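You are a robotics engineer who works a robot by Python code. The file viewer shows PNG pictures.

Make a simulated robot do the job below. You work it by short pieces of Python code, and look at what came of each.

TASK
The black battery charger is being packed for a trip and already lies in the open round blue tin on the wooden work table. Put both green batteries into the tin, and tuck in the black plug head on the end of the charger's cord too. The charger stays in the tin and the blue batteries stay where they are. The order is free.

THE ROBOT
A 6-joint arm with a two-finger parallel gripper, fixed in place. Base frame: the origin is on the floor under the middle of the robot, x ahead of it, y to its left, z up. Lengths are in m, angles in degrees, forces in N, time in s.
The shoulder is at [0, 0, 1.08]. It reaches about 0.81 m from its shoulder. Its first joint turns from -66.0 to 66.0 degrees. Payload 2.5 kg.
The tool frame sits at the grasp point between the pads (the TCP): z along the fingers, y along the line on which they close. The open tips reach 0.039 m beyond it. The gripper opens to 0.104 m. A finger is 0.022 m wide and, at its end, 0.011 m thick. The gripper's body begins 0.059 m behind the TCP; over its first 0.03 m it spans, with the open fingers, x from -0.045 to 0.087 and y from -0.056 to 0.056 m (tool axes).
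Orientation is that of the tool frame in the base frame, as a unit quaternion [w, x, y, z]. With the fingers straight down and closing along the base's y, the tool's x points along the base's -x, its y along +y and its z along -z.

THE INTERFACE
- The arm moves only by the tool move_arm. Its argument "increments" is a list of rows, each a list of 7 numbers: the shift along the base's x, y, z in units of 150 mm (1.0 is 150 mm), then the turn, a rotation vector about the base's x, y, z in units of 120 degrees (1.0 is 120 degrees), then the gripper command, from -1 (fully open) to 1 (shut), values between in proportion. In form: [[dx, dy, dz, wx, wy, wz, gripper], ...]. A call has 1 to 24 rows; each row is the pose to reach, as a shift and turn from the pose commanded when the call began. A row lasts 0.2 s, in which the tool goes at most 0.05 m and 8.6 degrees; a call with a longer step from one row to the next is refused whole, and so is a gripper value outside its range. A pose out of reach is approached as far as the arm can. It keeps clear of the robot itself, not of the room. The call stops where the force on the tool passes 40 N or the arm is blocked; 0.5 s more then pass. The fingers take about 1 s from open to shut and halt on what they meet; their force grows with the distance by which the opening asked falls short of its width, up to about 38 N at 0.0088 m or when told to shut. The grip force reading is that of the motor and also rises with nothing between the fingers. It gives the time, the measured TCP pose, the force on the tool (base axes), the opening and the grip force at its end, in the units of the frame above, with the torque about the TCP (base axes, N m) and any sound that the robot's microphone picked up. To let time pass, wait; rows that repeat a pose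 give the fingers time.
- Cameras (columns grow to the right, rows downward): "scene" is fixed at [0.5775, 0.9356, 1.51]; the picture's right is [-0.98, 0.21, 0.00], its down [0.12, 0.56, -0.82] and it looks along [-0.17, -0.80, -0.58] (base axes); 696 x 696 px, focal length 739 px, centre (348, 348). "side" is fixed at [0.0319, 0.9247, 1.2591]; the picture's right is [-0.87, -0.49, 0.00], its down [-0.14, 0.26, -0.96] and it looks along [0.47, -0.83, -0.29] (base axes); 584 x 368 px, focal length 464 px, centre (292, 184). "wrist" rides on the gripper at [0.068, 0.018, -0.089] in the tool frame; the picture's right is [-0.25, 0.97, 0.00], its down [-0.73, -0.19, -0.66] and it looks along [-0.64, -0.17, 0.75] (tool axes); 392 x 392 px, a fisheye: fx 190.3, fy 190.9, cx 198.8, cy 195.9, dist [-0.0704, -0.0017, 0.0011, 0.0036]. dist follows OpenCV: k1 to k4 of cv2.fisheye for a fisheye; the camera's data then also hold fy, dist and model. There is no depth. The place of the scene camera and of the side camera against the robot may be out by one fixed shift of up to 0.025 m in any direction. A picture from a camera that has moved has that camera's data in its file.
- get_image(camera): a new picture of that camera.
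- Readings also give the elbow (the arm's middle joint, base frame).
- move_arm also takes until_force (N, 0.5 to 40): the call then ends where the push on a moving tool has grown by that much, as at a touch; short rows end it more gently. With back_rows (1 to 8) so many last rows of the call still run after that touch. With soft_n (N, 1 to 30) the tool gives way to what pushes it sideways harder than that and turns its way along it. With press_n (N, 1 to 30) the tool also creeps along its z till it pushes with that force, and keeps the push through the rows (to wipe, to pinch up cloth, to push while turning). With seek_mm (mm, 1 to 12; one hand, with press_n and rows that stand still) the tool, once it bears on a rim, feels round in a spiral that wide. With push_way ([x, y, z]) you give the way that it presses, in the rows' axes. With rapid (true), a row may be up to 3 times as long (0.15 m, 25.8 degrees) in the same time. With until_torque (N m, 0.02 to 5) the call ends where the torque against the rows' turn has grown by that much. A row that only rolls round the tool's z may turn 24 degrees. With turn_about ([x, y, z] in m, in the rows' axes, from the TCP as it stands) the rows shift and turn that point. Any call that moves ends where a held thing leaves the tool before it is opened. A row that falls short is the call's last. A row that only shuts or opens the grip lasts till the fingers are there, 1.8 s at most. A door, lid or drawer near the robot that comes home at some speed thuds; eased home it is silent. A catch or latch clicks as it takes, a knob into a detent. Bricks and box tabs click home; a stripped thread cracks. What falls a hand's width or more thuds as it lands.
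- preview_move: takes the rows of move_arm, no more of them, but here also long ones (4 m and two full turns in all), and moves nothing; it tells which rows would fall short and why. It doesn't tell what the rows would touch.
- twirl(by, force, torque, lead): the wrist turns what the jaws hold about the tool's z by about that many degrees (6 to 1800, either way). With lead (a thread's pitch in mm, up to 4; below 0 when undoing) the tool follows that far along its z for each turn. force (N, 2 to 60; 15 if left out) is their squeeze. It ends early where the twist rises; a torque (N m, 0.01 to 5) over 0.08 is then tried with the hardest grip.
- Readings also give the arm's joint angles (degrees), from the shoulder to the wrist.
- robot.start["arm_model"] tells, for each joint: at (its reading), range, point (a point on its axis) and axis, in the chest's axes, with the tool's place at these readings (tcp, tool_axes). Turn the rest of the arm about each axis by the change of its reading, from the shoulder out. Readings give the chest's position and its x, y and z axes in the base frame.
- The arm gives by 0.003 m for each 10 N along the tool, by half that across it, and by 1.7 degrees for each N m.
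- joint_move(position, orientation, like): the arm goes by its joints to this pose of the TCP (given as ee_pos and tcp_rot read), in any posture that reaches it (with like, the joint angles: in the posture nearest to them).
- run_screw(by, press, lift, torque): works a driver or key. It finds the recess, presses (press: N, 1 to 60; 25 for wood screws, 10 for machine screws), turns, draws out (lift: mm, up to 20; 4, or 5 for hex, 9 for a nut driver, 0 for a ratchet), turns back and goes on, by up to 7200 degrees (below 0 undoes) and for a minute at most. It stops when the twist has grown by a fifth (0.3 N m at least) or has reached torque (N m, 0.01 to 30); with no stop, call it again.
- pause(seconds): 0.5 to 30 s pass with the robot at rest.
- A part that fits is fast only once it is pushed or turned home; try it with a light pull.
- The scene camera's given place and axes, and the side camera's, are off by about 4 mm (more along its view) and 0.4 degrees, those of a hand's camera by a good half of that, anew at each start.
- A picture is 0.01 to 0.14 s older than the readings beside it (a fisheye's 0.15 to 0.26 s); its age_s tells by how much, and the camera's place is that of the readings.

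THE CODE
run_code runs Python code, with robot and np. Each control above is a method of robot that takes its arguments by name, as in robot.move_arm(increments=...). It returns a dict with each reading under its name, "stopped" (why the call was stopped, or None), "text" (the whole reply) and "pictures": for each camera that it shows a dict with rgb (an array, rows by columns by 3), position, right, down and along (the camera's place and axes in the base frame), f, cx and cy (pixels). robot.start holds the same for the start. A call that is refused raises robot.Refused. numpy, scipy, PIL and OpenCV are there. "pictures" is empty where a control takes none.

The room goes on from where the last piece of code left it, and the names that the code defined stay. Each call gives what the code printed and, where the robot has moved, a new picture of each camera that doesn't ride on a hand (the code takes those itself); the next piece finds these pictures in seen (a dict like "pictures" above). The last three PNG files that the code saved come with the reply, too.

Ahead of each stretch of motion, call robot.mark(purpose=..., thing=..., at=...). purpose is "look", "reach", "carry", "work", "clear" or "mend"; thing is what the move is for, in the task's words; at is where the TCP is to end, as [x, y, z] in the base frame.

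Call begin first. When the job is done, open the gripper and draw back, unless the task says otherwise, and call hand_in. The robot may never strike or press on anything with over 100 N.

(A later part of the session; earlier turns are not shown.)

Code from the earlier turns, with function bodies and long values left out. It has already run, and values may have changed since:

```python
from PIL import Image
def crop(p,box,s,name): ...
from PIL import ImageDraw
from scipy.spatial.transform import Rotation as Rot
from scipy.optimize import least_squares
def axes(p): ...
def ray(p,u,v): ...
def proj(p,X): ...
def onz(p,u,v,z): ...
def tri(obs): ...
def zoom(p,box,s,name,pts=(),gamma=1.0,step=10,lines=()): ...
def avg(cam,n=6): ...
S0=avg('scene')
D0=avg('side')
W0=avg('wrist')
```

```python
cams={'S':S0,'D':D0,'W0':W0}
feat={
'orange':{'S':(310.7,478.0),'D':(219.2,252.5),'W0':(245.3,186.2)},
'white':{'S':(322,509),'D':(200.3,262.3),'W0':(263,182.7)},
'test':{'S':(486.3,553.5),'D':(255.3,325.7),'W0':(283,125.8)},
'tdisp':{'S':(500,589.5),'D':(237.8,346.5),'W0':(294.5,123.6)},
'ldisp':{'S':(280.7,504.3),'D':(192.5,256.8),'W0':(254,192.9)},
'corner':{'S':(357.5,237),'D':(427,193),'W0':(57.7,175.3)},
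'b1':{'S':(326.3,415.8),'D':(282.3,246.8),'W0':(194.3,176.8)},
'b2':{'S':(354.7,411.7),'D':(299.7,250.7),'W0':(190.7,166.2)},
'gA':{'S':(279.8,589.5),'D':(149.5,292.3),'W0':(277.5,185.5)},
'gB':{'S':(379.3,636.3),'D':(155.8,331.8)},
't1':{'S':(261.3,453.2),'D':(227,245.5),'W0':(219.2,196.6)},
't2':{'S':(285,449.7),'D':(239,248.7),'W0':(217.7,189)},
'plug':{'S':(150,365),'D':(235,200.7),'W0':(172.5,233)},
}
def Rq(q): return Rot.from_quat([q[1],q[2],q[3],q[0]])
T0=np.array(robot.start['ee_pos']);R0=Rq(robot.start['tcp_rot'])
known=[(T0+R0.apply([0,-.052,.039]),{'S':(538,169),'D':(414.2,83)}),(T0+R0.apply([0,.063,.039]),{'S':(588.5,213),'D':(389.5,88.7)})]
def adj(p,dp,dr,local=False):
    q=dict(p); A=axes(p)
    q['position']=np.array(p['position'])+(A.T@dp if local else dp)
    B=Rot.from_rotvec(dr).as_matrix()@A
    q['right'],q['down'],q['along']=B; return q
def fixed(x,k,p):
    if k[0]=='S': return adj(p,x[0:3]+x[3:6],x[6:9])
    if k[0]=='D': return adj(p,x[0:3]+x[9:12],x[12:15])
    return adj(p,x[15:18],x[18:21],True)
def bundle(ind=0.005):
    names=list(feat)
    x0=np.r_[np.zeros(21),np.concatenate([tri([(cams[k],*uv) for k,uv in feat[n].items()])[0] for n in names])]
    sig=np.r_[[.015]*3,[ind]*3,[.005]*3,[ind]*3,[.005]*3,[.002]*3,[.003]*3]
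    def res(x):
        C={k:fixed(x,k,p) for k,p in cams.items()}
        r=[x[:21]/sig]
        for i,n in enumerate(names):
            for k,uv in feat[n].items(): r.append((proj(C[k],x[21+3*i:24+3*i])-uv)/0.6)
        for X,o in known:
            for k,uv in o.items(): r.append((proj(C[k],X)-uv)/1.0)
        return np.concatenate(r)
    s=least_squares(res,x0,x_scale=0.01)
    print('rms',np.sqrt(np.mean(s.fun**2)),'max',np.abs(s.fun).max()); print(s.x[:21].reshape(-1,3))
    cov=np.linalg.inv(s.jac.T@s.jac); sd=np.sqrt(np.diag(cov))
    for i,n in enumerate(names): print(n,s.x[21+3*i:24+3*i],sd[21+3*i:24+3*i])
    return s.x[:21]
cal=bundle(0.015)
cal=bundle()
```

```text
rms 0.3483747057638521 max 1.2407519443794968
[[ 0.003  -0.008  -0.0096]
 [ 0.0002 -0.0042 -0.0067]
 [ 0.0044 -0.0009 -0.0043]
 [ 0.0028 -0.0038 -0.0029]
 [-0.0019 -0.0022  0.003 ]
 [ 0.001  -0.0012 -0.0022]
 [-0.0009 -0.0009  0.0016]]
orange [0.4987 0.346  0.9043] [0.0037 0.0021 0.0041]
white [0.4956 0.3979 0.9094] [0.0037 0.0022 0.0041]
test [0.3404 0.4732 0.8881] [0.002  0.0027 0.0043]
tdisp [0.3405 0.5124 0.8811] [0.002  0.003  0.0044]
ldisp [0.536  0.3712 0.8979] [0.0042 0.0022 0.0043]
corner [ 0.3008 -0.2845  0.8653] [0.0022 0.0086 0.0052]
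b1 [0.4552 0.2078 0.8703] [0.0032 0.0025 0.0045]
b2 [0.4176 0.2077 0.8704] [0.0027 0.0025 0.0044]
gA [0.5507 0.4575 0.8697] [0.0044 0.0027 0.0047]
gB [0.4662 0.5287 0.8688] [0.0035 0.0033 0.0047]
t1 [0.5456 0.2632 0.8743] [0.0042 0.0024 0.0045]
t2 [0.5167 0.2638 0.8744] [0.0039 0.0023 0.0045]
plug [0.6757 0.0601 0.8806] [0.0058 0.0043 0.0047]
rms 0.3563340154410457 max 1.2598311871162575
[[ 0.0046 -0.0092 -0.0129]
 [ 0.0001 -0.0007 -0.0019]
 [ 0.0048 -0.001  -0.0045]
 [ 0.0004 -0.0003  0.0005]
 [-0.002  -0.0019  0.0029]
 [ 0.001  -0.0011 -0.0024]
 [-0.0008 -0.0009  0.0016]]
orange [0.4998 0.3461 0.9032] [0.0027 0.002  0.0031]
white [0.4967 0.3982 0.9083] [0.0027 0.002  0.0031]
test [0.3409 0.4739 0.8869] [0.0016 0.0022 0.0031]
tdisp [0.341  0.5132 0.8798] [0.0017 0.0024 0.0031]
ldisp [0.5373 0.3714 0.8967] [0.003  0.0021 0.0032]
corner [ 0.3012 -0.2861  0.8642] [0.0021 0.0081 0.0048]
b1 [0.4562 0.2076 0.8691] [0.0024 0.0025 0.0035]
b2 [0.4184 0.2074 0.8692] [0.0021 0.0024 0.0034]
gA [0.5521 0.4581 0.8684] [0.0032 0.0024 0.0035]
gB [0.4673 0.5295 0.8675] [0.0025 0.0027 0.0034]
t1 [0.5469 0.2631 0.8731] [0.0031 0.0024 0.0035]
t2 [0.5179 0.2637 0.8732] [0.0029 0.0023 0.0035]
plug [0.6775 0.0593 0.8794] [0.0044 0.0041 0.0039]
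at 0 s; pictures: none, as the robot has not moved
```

```python
S=fixed(cal,'S',S0);D=fixed(cal,'D',D0);Wc=fixed(cal,'W',W0)
ZT=0.862
def geom():
    global tin,chg
    rimS=[(237.7,290),(250,270),(280,257),(310,254),(347,260.3),(370.3,285),(360,304.5),(333,317.3),(300,321.7),(265,316.5),(245,305)]
    rimD=[(288.3,182),(303,173.5),(334,171.4),(297,190.5),(319,195.5),(330,196.3),(375,184.5)]
    botS=[(250,353),(270,365.3),(305,370.7),(340,365),(360,353.3)]
    botD=[(300,226.5),(310,230.3),(328,233.3)]
    def res(x):
        r=[]
        for p,L,z in((S,rimS,x[3]),(D,rimD,x[3]),(S,botS,x[4]),(D,botD,x[4])):
            for uv in L: r.append(np.linalg.norm(onz(p,*uv,z)[:2]-x[:2])-x[2])
        return r
    s=least_squares(res,[.45,0,.1,.94,.862]); tin=s.x; print('tin',tin,np.abs(s.fun).max())
    # charger
    top=[(151,268.7),(212,257.5),(223,279.5),(158.5,291.3)]; bot={2:(223.3,286.7),3:(159.7,298.3)}
    def corners(x,z):
        c,s=np.cos(x[2]),np.sin(x[2]); a=np.array([c,s]);b=np.array([-s,c])
        return [np.r_[x[:2]+i*a*x[3]/2+j*b*x[4]/2,z] for i,j in((1,-1),(-1,-1),(-1,1),(1,1))]
    def res(x):
        T=corners(x,ZT+x[5]);B=corners(x,ZT)
        return np.concatenate([proj(S,T[i])-top[i] for i in range(4)]+[proj(S,B[i])-bot[i] for i in bot])
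    s=least_squares(res,[.6,-.2,0,.12,.08,.015]); chg=s.x; print('charger',chg,np.degrees(chg[2]),np.abs(s.fun).max()); print(np.array(corners(chg,ZT)))
    print('side proj',[proj(D,X) for X in corners(chg,ZT)])
    print('wall base',[onz(S,*uv,ZT) for uv in[(137.7,300),(134.5,380),(131,500),(128,620)]],[onz(D,*uv,ZT) for uv in[(215,211.3),(110,261.5),(195,220.5),(288,176.5)]])
    print('wall top',tri([(S,121.5,182.5),(D,289.5,122.5)]))
    print('gA',onz(S,230,590.3,ZT+.007),onz(S,279.8,589.5,ZT+.007),onz(D,132,281.5,ZT+.007),onz(D,149.5,292.3,ZT+.007))
    print('gB',onz(S,387.3,594,ZT+.007),onz(S,379.3,636.3,ZT+.007),onz(D,188.5,319.3,ZT+.007),onz(D,155.8,331.8,ZT+.007))
    cord=[onz(S,*uv,z) for uv,z in[((156,284),ZT+.008),((150,285),ZT+.008),((145,292),ZT+.006),((144.5,303),ZT+.004),((149,317),ZT+.003),((158,330),ZT+.003),((168,345),ZT+.006),((168,352),ZT+.012),((161,357),ZT+.015)]]
    print(np.array(cord),np.linalg.norm(np.diff(cord,axis=0),axis=1).sum())
geom()
zoom(D0,(0,190,200,368),6,'a.png')
zoom(W0,(290,90,392,250),8,'b.png')
```

```text
tin [0.4476 0.0053 0.0965 0.9467 0.8652] 0.003491412374094102
charger [ 0.6184 -0.1957  0.1494  0.106   0.0811  0.0135] 8.559862347368929 0.3307582897232635
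[[ 0.6768 -0.2279  0.862 ]
 [ 0.572  -0.2436  0.862 ]
 [ 0.5599 -0.1635  0.862 ]
 [ 0.6647 -0.1477  0.862 ]]
side proj [array([293.2636, 179.0473]), array([327.8626, 182.879 ]), array([319.2496, 190.947 ]), array([282.9514, 186.6755])]
wall base [array([ 0.7   , -0.1507,  0.862 ]), array([0.7015, 0.0662, 0.862 ]), array([0.7016, 0.2957, 0.862 ]), array([0.7013, 0.4562, 0.862 ])] [array([0.7045, 0.1027, 0.862 ]), array([0.7048, 0.4073, 0.862 ]), array([0.706 , 0.1723, 0.862 ]), array([ 0.7037, -0.2436,  0.862 ])]
wall top (array([ 0.6999, -0.2461,  1.0251]), [array([-0.1,  0.3]), array([ 0.1, -0.2])])
gA [0.6009 0.4486 0.869 ] [0.552  0.4585 0.869 ] [0.6017 0.4485 0.869 ] [0.551  0.4592 0.869 ]
gB [0.4482 0.4868 0.869 ] [0.4676 0.5306 0.869 ] [0.4472 0.4858 0.869 ] [0.4657 0.5307 0.869 ]
[[ 0.6694 -0.1824  0.87  ]
 [ 0.6791 -0.1813  0.87  ]
 [ 0.6875 -0.1635  0.868 ]
 [ 0.6884 -0.1321  0.866 ]
 [ 0.6814 -0.0898  0.865 ]
 [ 0.6679 -0.0495  0.865 ]
 [ 0.6535 -0.0012  0.868 ]
 [ 0.6531  0.0255  0.874 ]
 [ 0.6627  0.0401  0.877 ]] 0.24203756313972474
at 0 s; pictures: a.png, b.png
```

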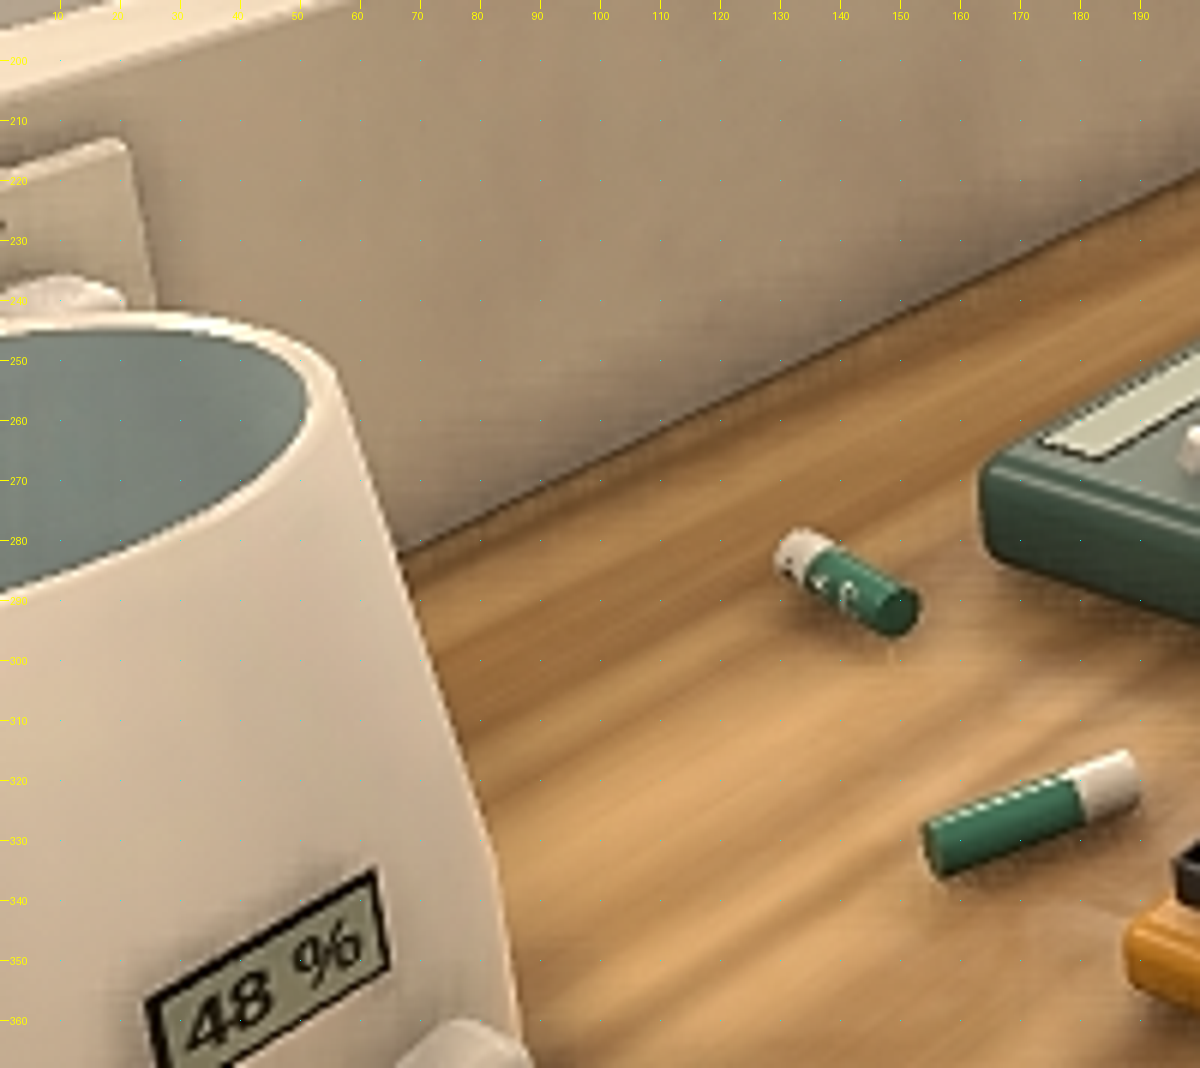

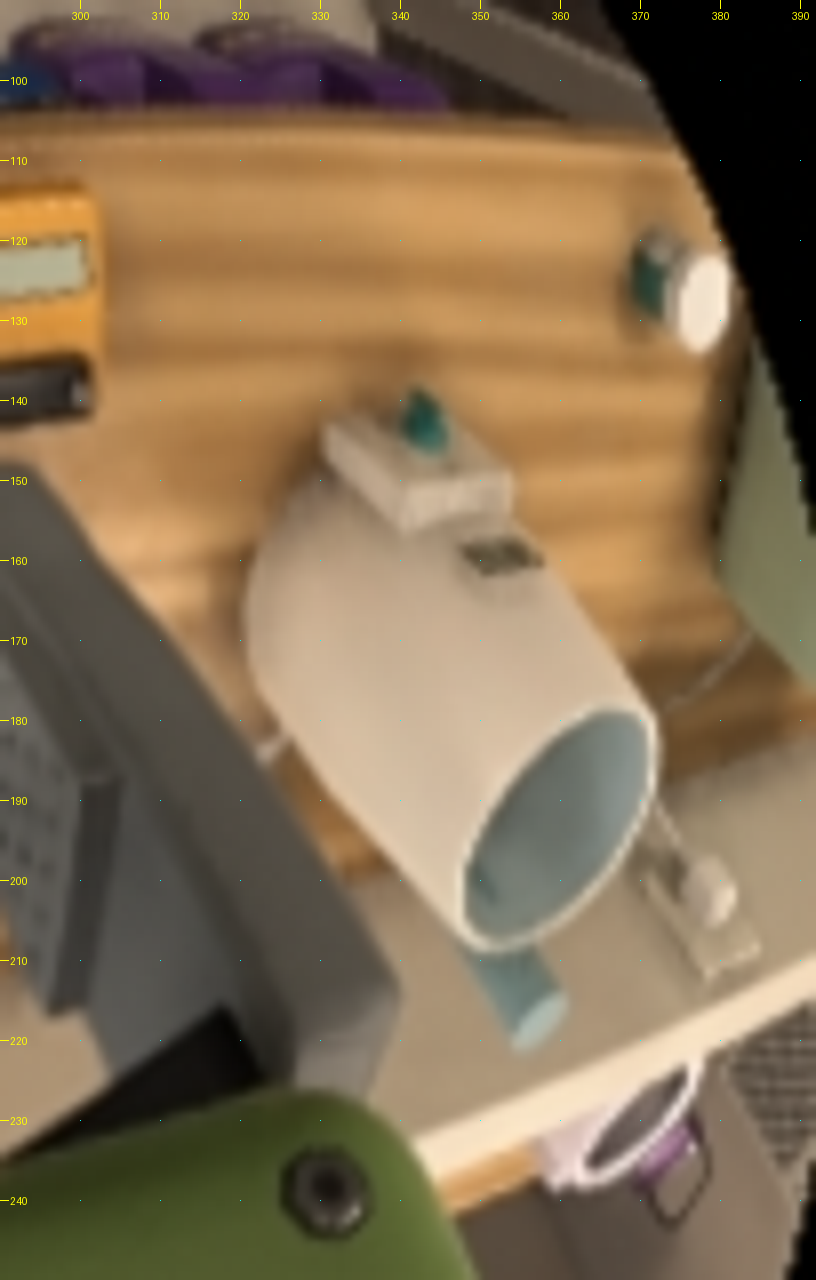

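```python
from scipy.spatial.transform import Slerp
from scipy.interpolate import PchipInterpolator
RD=Rq([0,0,1,0])
def ori(yaw,tilt=0,tdir=0):
    # yaw about z; tips lean by tilt towards the base direction tdir
    ax=np.array([np.sin(np.radians(tdir)),-np.cos(np.radians(tdir)),0])
    return Rot.from_rotvec(ax*np.radians(tilt))*Rot.from_euler('z',yaw,degrees=True)*RD
def G(o): return float(np.clip(1-2*o/0.104,-1,1))
cur={'p':T0.copy(),'R':R0,'g':-1.0}
def mkrows(wps,step=0.04,astep=7.0,ease=True,blend=0.03):
    # wps: (pos,rot or None,grip or None); rounded corners, eased ends
    ps=[cur['p']];Rs=[cur['R']];gs=[cur['g']]
    for p,R,g in wps:
        ps.append(np.array(p,float));Rs.append(Rs[-1] if R is None else R);gs.append(gs[-1] if g is None else g)
    ps=np.array(ps)
    cost=[max(np.linalg.norm(ps[i+1]-ps[i])/step,np.degrees((Rs[i+1]*Rs[i].inv()).magnitude())/astep,1e-3) for i in range(len(wps))]
    t=np.r_[0,np.cumsum(cost)]; sl=Slerp(t,Rot.concatenate(Rs))
    lin=lambda s:np.array([np.interp(s,t,ps[:,k]) for k in range(3)])
    def pos(s):
        for i in range(1,len(t)-1):
            h=min(blend/step,cost[i-1]/2,cost[i]/2)
            if abs(s-t[i])<h:
                u=(s-t[i]+h)/(2*h); return (1-u)**2*lin(t[i]-h)+2*u*(1-u)*ps[i]+u*u*lin(t[i]+h)
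        return lin(s)
    n=int(np.ceil(t[-1]+(1.0 if ease else 0)))
    w=np.ones(n)
    if ease and n>2: w[0]=.55;w[-1]=.45
    ss=np.clip(np.cumsum(w)/w.sum()*t[-1],0,t[-1])
    rows=[[float(v) for v in np.r_[(pos(s)-cur['p'])/.15,np.degrees((sl(s)*cur['R'].inv()).as_rotvec())/120,np.interp(s,t,gs)]] for s in ss]
    return rows,(ps[-1],Rs[-1],gs[-1])
def show(r):
    print({k:r[k] for k in r if k in('stopped','clock','ee_pos','tcp_rot','force','moment','opening','gripper_force','joint angles') or 'sound' in k})
    for l in r['text'].splitlines():
        if l.split(':')[0] not in('clock','ee_pos','tcp_rot','force','moment','opening','gripper_force','joint angles','elbow','chest position','chest axes'): print('  >',l)
def go(wps,step=0.04,astep=7.0,ease=True,blend=0.03,tail=(),**kw):
    global last
    rows,(p,R,g)=mkrows(wps,step,astep,ease,blend)
    for gg in tail: rows.append(rows[-1][:6]+[gg]); g=gg
    last=r=robot.move_arm(increments=rows,**kw); show(r)
    if r['stopped']: cur.update(p=np.array(r['ee_pos']),R=Rq(r['tcp_rot']),g=g)
    else: cur.update(p=p.copy(),R=R,g=g)
    return r
def grip(g,n=1):
    global last
    last=r=robot.move_arm(increments=[[0,0,0,0,0,0,g]]*n); cur['g']=g; show(r); return r
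def prev(poses):
    rows=[[float(v) for v in np.r_[(np.array(p)-cur['p'])/.15,np.degrees((R*cur['R'].inv()).as_rotvec())/120,cur['g']]] for p,R in poses]
    print(robot.preview_move(increments=rows)['text'])
prev([([.42,.04,1.13],ori(4)),([.618,-.196,.98],ori(8.6)),([.618,-.196,.903],ori(8.6)),([.618,-.196,1.02],ori(8.6)),([.43,0,1.02],ori(8.6)),([.43,0,.905],ori(8.6))])
prev([([.5765,.4537,1.0],ori(-11.6)),([.5765,.4537,.903],ori(-11.6)),([.457,.5085,1.0],ori(67)),([.457,.5085,.903],ori(67))])
humS=[(331,660),(356,647.5),(383,643.7),(412,647.5),(438,660)];humD=[(2,243),(23,241.7),(48,246),(56,253)];humW=[(366,178.5),(372,185),(352,208.7),(347,200),(355,186),(364,203)]
s=least_squares(lambda x:[np.linalg.norm(onz(p,*uv,x[3])[:2]-x[:2])-x[2] for p,L in((S,humS),(D,humD),(Wc,humW)) for uv in L],[.5,.7,.06,1.06]);print('humidifier',s.x,np.abs(s.fun).max())
print('label maker',[onz(S,*uv,ZT) for uv in[(267,563),(401,539)]],'tester',[onz(S,*uv,ZT) for uv in[(449,636),(535,619),(423,570)]])
```

```text
would fall short: row 2, 3, 4, 5 (row 2: the arm is stretched; short by 0.085 m and 2.0 degrees; another posture of the arm reaches the last pose)
would fall short: row 1, 2, 3, 4 (row 1: the arm is stretched; short by 0.212 m and 6.0 degrees; no clear posture reaches the last pose from here)
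humidifier [0.51   0.6998 0.0612 1.0316] 0.005620058848595344
label maker [array([0.5602, 0.4177, 0.862 ]), array([0.4143, 0.4173, 0.862 ])] tester [array([0.4012, 0.5402, 0.862 ]), array([0.3134, 0.5407, 0.862 ]), array([0.403 , 0.4615, 0.862 ])]
at 0 s; pictures: scene, side
```

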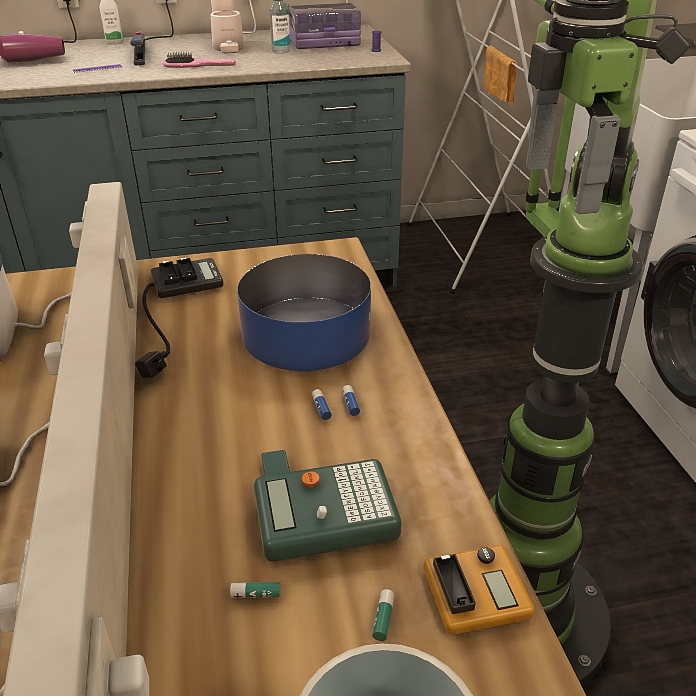

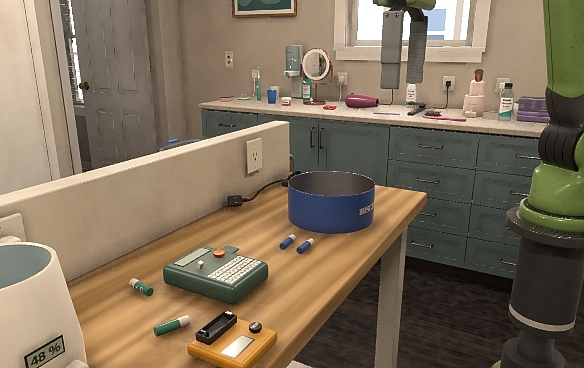

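```python
AM=robot.start['arm_model']; CH=np.array(robot.start['chest position'])
AX=np.array(AM['axis'],float);PT=np.array(AM['point'],float);Q0=np.array(AM['at'],float);RG=np.array(AM['range'],float)
IDX=[0,1,3,4,5,6]
def fk(q):
    R=np.eye(3);t=np.zeros(3);pts=[]
    for i in range(7):
        pts.append(R@PT[i]+t+CH)
        if i==2: continue
        Ri=Rot.from_rotvec(AX[i]/np.linalg.norm(AX[i])*np.radians(q[i]-Q0[i])).as_matrix()
        t=R@(PT[i]-Ri@PT[i])+t;R=R@Ri
    return R@AM['tcp']+t+CH,Rot.from_matrix(R@np.array(AM['tool_axes']).T),np.array(pts)
def ik(p,R,q0):
    def full(x): q=np.zeros(7);q[IDX]=x;return q
    def res(x):
        a,b,_=fk(full(x)); return np.r_[(a-p),0.3*(b*R.inv()).as_rotvec()]
    s=least_squares(res,np.clip(np.array(q0,float)[IDX],RG[IDX,0]+.1,RG[IDX,1]-.1),bounds=(RG[IDX,0],RG[IDX,1]),max_nfev=60)
    return full(s.x),np.linalg.norm(s.fun)
def track(poses,q=None,n=6):
    q=np.array(last['joint angles'] if q is None else q,float);p0,Ra,_=fk(q);out=[]
    for p,R in poses:
        sl=Slerp([0,1],Rot.concatenate([Ra,R]));em=0
        for u in np.linspace(0,1,n+1)[1:]:
            q,e=ik(p0+(np.array(p)-p0)*u,sl(u),q);em=max(em,e)
        out.append((q.copy(),em));p0=np.array(p);Ra=R
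    return out
last=robot.start
print(np.linalg.norm(PT[3]),np.linalg.norm(PT[5]-PT[3]),np.linalg.norm(AM['tcp']-PT[5]))
for tilt in(0,10,15,20,25,30,35):
    o=track([([.42,.04,1.13],ori(4,tilt/2,8.6)),([.618,-.196,1.02],ori(8.6,tilt,8.6)),([.618,-.196,.903],ori(8.6,tilt,8.6)),([.43,0,.903],ori(8.6,tilt,8.6))],n=4)
    print(tilt,[(q.round(0).tolist(),round(e,4)) for q,e in o[1:]])
```

```text
0.3311427184764901 0.2713228519679093 0.2085012709793396
0 [([18.0, 72.0, 0.0, 11.0, -37.0, 112.0, -63.0], np.float64(0.0516)), ([18.0, 82.0, 0.0, 11.0, -31.0, 100.0, -57.0], np.float64(0.0466)), ([0.0, 42.0, 0.0, 100.0, -12.0, 44.0, -20.0], np.float64(0.0))]
10 [([19.0, 72.0, 0.0, 11.0, -28.0, 104.0, -60.0], np.float64(0.0249)), ([19.0, 83.0, 0.0, 11.0, -22.0, 92.0, -56.0], np.float64(0.0199)), ([1.0, 38.0, 0.0, 109.0, -2.0, 26.0, -20.0], np.float64(0.0))]
15 [([20.0, 72.0, 0.0, 11.0, -24.0, 100.0, -59.0], np.float64(0.0116)), ([20.0, 79.0, 0.0, 19.0, -16.0, 81.0, -54.0], np.float64(0.0067)), ([1.0, 37.0, 0.0, 114.0, 6.0, 17.0, -24.0], np.float64(0.0))]
20 [([21.0, 68.0, 0.0, 20.0, -16.0, 89.0, -57.0], np.float64(0.0)), ([21.0, 71.0, 0.0, 38.0, -5.0, 63.0, -52.0], np.float64(0.0)), ([2.0, 36.0, 0.0, 118.0, 28.0, 8.0, -42.0], np.float64(0.0))]
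25 [([22.0, 60.0, 0.0, 39.0, -5.0, 71.0, -54.0], np.float64(0.0)), ([22.0, 67.0, 0.0, 48.0, 4.0, 51.0, -54.0], np.float64(0.0)), ([2.0, 36.0, 0.0, 122.0, 116.0, 6.0, -129.0], np.float64(0.0))]
30 [([22.0, 56.0, 0.0, 49.0, 4.0, 59.0, -56.0], np.float64(0.0)), ([22.0, 65.0, 0.0, 56.0, 15.0, 42.0, -60.0], np.float64(0.0)), ([3.0, 36.0, 0.0, 126.0, 149.0, 14.0, -167.0], np.float64(0.0))]
35 [([23.0, 53.0, 0.0, 57.0, 14.0, 50.0, -60.0], np.float64(0.0)), ([23.0, 63.0, 0.0, 62.0, 29.0, 34.0, -70.0], np.float64(0.0)), ([4.0, 36.0, 0.0, 128.0, 149.0, 23.0, -172.0], np.float64(0.0075))]
at 0 s; pictures: none, as the robot has not moved
```

```python
robot.mark(purpose="reach",thing="black battery charger",at=[0.608,-0.197,0.904])
go([([.41,.045,1.125],ori(4,8,8.6),-1)],step=0.045)
W1=avg('wrist');S1=avg('scene',3);D1=avg('side',3)
W1c=fixed(cal,'W',W1)
def circ(c,r,z,n=60): return [[c[0]+r*np.cos(a),c[1]+r*np.sin(a),z] for a in np.linspace(0,2*np.pi,n)]
def rect(x,z):
    c,s=np.cos(x[2]),np.sin(x[2]); a=np.array([c,s]);b=np.array([-s,c])
    return [np.r_[x[:2]+i*a*x[3]/2+j*b*x[4]/2,z] for i,j in((1,-1),(-1,-1),(-1,1),(1,1),(1,-1))]
zoom(W1c,(0,0,392,300),4,'a.png',step=20,lines=[circ(tin,tin[2],tin[3]),rect(chg,ZT+chg[5])])
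```

```text
{'stopped': None, 'clock': 2.4, 'ee_pos': [0.4107, 0.0434, 1.1232], 'tcp_rot': [0.069, -0.032, 0.997, 0.01], 'force': [-0.6, -0.1, -0.2], 'moment': [0.02, 0.0, 0.01], 'opening': 0.1041, 'gripper_force': 0.0, 'joint angles': [-5.8, 16.4, 0.0, 91.8, -20.4, 75.3, -19.3]}
  > joints allow a turn about the tool's z of: [190.0, -150.0]
at 2 s; pictures: scene, side, a.png
```

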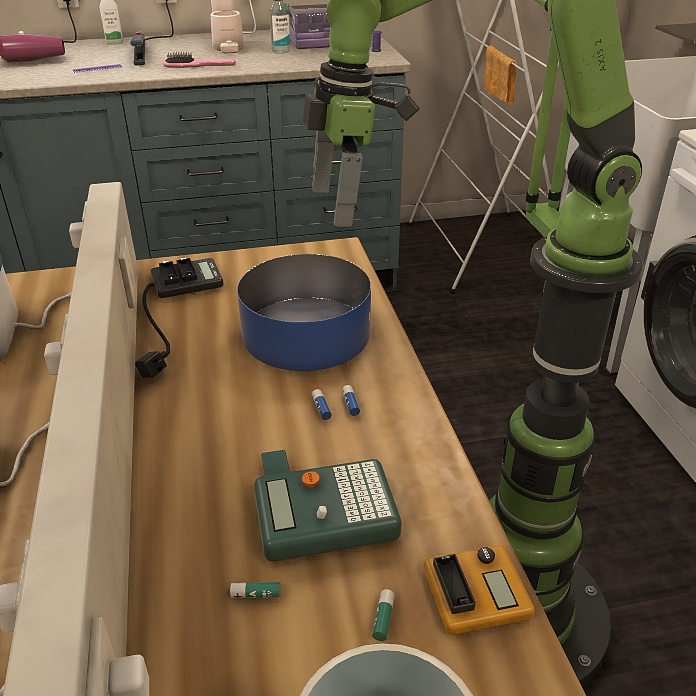

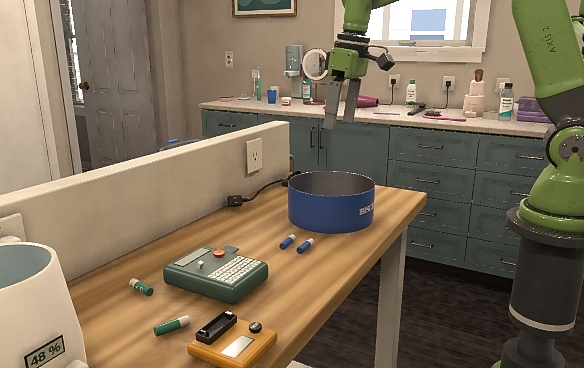

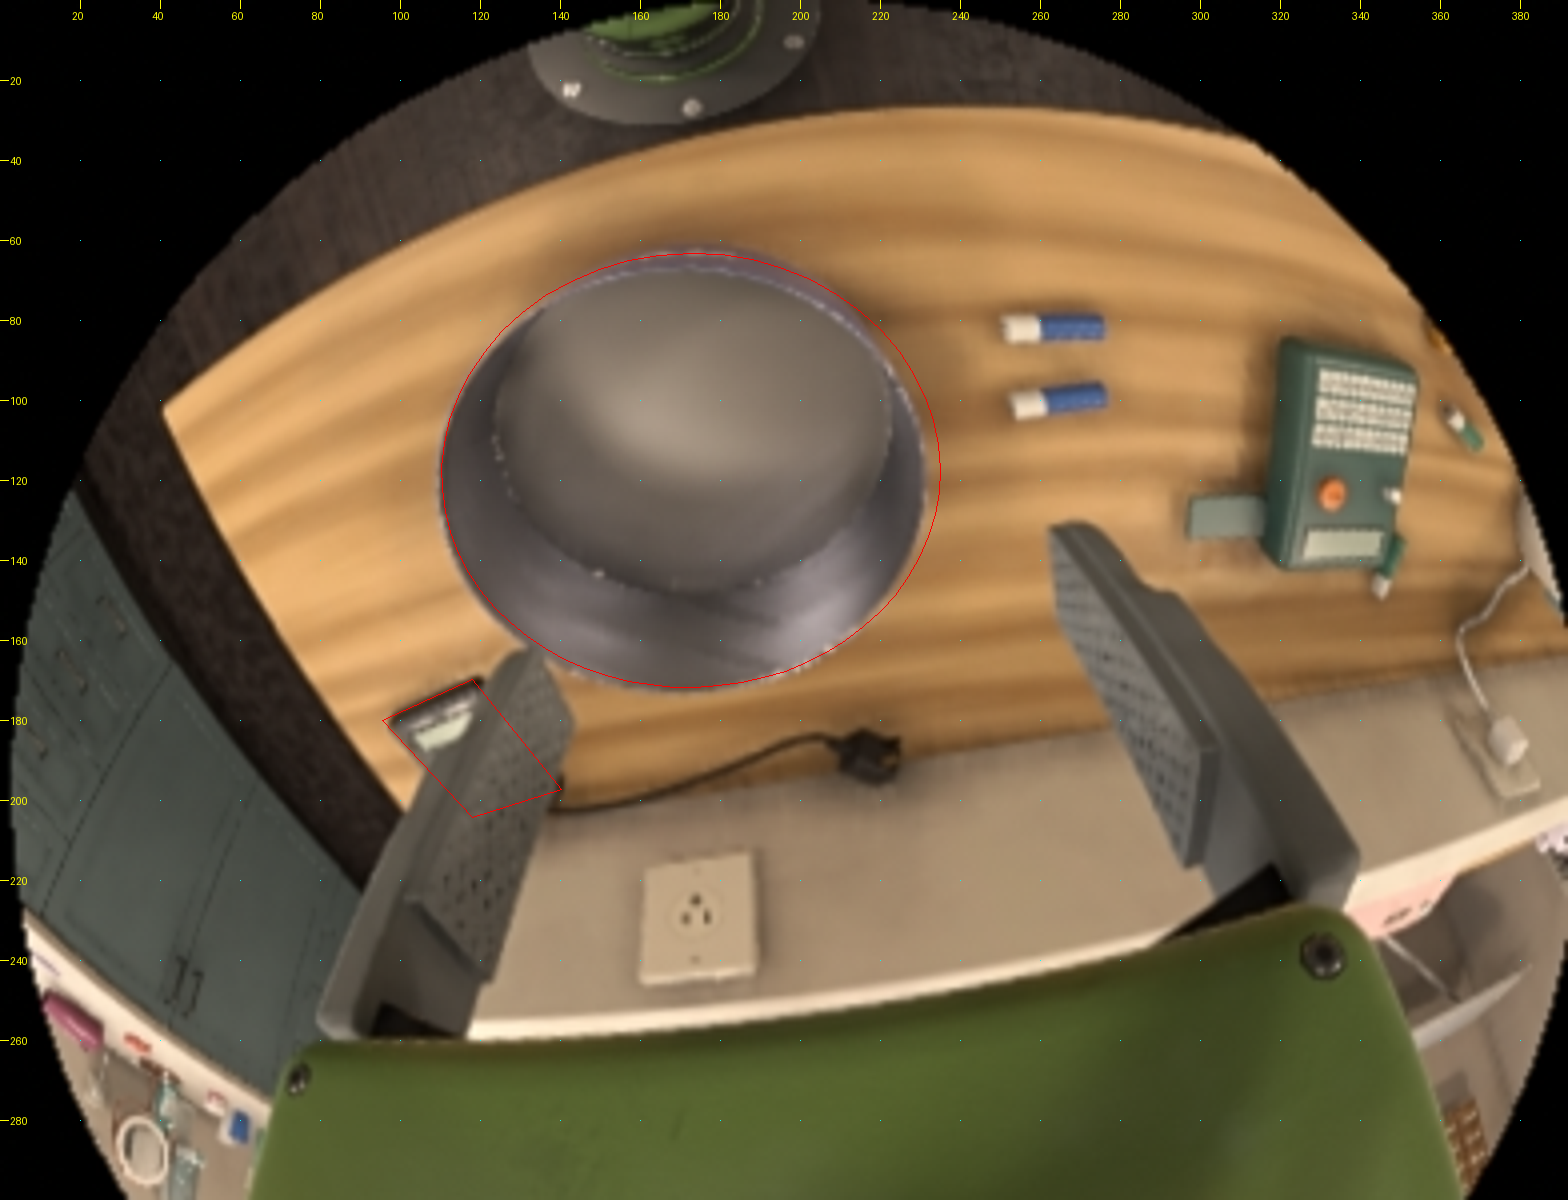

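```python
cams['W1']=W1
for n,uv in {'orange':(333.3,123.3),'white':(349,123.8),'ldisp':(335.7,135.7),'corner':(40.5,101.8),'b1':(276.2,98.7),'b2':(275.7,81.7),'t1':(297,134.7),'t2':(297.4,123.8),'plug':(217.3,189.3),'gB':(369,110.7)}.items(): feat[n]['W1']=uv
feat['gnd']={'D':(255.4,159),'W0':(144.8,254.5),'W1':(173.8,225)}
cal=bundle()
S=fixed(cal,'S',S0);D=fixed(cal,'D',D0);Wc=fixed(cal,'W',W0);W1c=fixed(cal,'W',W1)
geom()
RC=ori(8.6,16,8.6)
prev([([.56,-.16,1.02],RC),([.592,-.2,.965],RC),([.608,-.198,.904],RC)])
```

```text
rms 0.41292937666206897 max 2.250549915041855
[[ 0.0053 -0.0016 -0.0099]
 [ 0.0027 -0.     -0.0002]
 [ 0.0058  0.001  -0.0045]
 [-0.0021 -0.0001 -0.0008]
 [ 0.0001 -0.0027  0.0035]
 [ 0.0006 -0.0008 -0.0045]
 [-0.0012  0.0002  0.0008]]
orange [0.5035 0.3459 0.8983] [0.0014 0.0019 0.0017]
white [0.5002 0.3989 0.9037] [0.0014 0.0019 0.0018]
test [0.3424 0.4759 0.8825] [0.0013 0.0018 0.0018]
tdisp [0.3425 0.5158 0.8754] [0.0013 0.0019 0.0018]
ldisp [0.5418 0.3712 0.8915] [0.0015 0.0019 0.0018]
corner [ 0.3026 -0.2983  0.857 ] [0.0017 0.004  0.0029]
b1 [0.4596 0.2056 0.8639] [0.0014 0.0019 0.0017]
b2 [0.4212 0.2056 0.8641] [0.0013 0.0018 0.0016]
gA [0.5565 0.4597 0.8633] [0.0017 0.0021 0.0022]
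gB [0.4704 0.5324 0.863 ] [0.0015 0.002  0.002 ]
t1 [0.5514 0.2616 0.8676] [0.0015 0.002  0.0018]
t2 [0.5222 0.2612 0.8669] [0.0015 0.0019 0.0018]
plug [0.6844 0.0544 0.8737] [0.0019 0.0022 0.0021]
gnd [ 0.7    -0.0626  0.952 ] [0.0031 0.0026 0.0026]
tin [ 0.4509 -0.0008  0.0979  0.9417  0.859 ] 0.0034410526194619956
charger [ 0.6244 -0.1939  0.1501  0.1066  0.0815  0.0136] 8.598211394173005 0.3526513617157434
[[ 0.6832 -0.2262  0.862 ]
 [ 0.5778 -0.2422  0.862 ]
 [ 0.5656 -0.1615  0.862 ]
 [ 0.671  -0.1456  0.862 ]]
side proj [array([291.4946, 177.7535]), array([326.0292, 181.5879]), array([317.3546, 189.6215]), array([281.1271, 185.3496])]
wall base [array([ 0.7065, -0.1487,  0.862 ]), array([0.7077, 0.0693, 0.862 ]), array([0.7076, 0.3002, 0.862 ]), array([0.707 , 0.4618, 0.862 ])] [array([0.7006, 0.1117, 0.862 ]), array([0.7018, 0.4153, 0.862 ]), array([0.7024, 0.181 , 0.862 ]), array([ 0.6988, -0.2326,  0.862 ])]
wall top (array([ 0.7079, -0.2575,  1.0206]), [array([-0.1,  0.5]), array([ 0.2, -0.3])])
gA [0.6059 0.454  0.869 ] [0.5567 0.4639 0.869 ] [0.5992 0.4563 0.869 ] [0.5486 0.4669 0.869 ]
gB [0.4521 0.4924 0.869 ] [0.4715 0.5364 0.869 ] [0.445  0.4933 0.869 ] [0.4635 0.5382 0.869 ]
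[[ 0.6758 -0.1807  0.87  ]
 [ 0.6856 -0.1795  0.87  ]
 [ 0.6939 -0.1617  0.868 ]
 [ 0.6948 -0.1301  0.866 ]
 [ 0.6878 -0.0875  0.865 ]
 [ 0.6741 -0.047   0.865 ]
 [ 0.6595  0.0015  0.868 ]
 [ 0.6591  0.0283  0.874 ]
 [ 0.6688  0.043   0.877 ]] 0.24332610896321621
every row is in reach
at 2 s; pictures: scene, side
```

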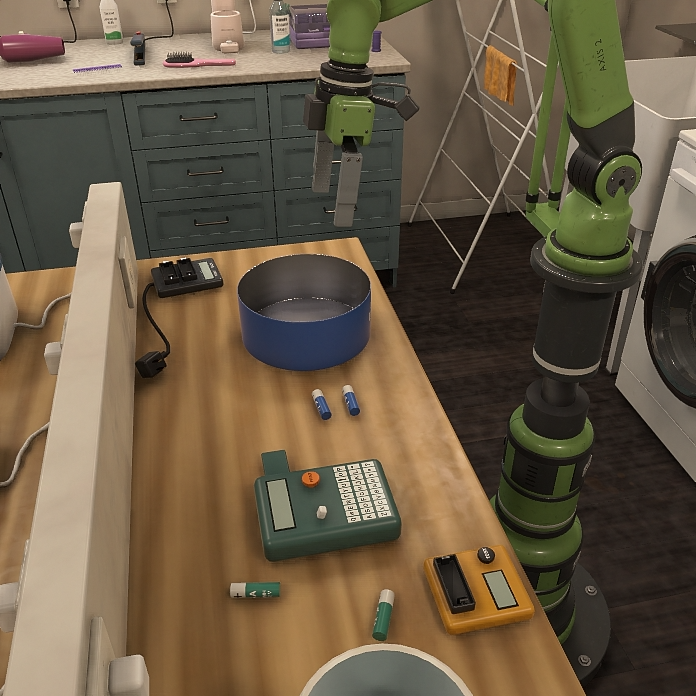

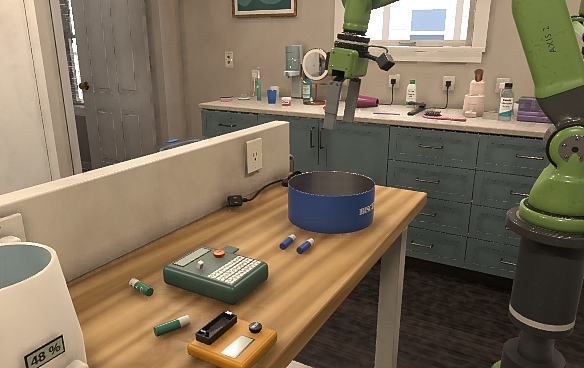

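```python
ZT=0.857; geom()
RC=ori(8.6,17,8.6)
robot.mark(purpose="reach",thing="black battery charger",at=[0.612,-0.204,0.900])
go([([.565,-.165,1.02],RC,-1),([.596,-.206,.955],RC,-1)],step=0.042)
W2=avg('wrist');S2=avg('scene',3);D2=avg('side',3);r2=last
W2c=fixed(cal,'W',W2)
zoom(W2c,(60,30,360,280),5,'a.png',step=10,lines=[rect(chg,ZT+chg[5])],gamma=0.7)
def fingers(p,R,o,ext=0.039):
    L=[]
    for s in(-1,1):
        L.append([np.array(p)+R.apply([x,s*y,ext]) for x,y in((-.011,o/2),(.011,o/2),(.011,o/2+.011),(-.011,o/2+.011),(-.011,o/2))])
    return L
zoom(fixed(cal,'S',S2),(130,140,310,320),7,'b.png',lines=fingers(last['ee_pos'],Rq(last['tcp_rot']),.104),gamma=.8)
```

```text
tin [ 0.4509 -0.0008  0.0979  0.9417  0.859 ] 0.0034410526194619956
charger [ 0.6247 -0.2027  0.1501  0.1074  0.0822  0.0137] 8.59821134857798 0.3526513699637235
[[ 0.684  -0.2353  0.857 ]
 [ 0.5778 -0.2514  0.857 ]
 [ 0.5655 -0.1701  0.857 ]
 [ 0.6717 -0.154   0.857 ]]
side proj [array([292.7654, 178.5858]), array([327.3695, 182.4465]), array([318.7628, 190.5383]), array([282.4584, 186.2364])]
wall base [array([ 0.7075, -0.1572,  0.857 ]), array([0.7087, 0.0626, 0.857 ]), array([0.7085, 0.2953, 0.857 ]), array([0.7079, 0.4581, 0.857 ])] [array([0.7093, 0.1012, 0.857 ]), array([0.7104, 0.4088, 0.857 ]), array([0.711 , 0.1714, 0.857 ]), array([ 0.7074, -0.2475,  0.857 ])]
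wall top (array([ 0.7079, -0.2575,  1.0206]), [array([-0.1,  0.5]), array([ 0.2, -0.3])])
gA [0.6061 0.4502 0.864 ] [0.5565 0.4602 0.864 ] [0.6066 0.4501 0.864 ] [0.5553 0.4609 0.864 ]
gB [0.4511 0.4889 0.864 ] [0.4706 0.5333 0.864 ] [0.4504 0.4877 0.864 ] [0.4691 0.5331 0.864 ]
[[ 0.6765 -0.1895  0.865 ]
 [ 0.6864 -0.1884  0.865 ]
 [ 0.6948 -0.1703  0.863 ]
 [ 0.6957 -0.1385  0.861 ]
 [ 0.6886 -0.0956  0.86  ]
 [ 0.6748 -0.0547  0.86  ]
 [ 0.6601 -0.0059  0.863 ]
 [ 0.6597  0.0211  0.869 ]
 [ 0.6694  0.0358  0.872 ]] 0.24516560457810904
{'stopped': None, 'clock': 5.0, 'ee_pos': [0.596, -0.2068, 0.9553], 'tcp_rot': [0.146, -0.073, 0.987, 0.013], 'force': [0.6, -0.3, 0.4], 'moment': [-0.01, -0.01, 0.0], 'opening': 0.1041, 'gripper_force': 0.1, 'joint angles': [21.9, 64.9, 0.0, 39.3, -10.4, 72.6, -54.1]}
  > joints allow a turn about the tool's z of: [220.0, -110.0]
at 5 s; pictures: scene, side, a.png, b.png
```

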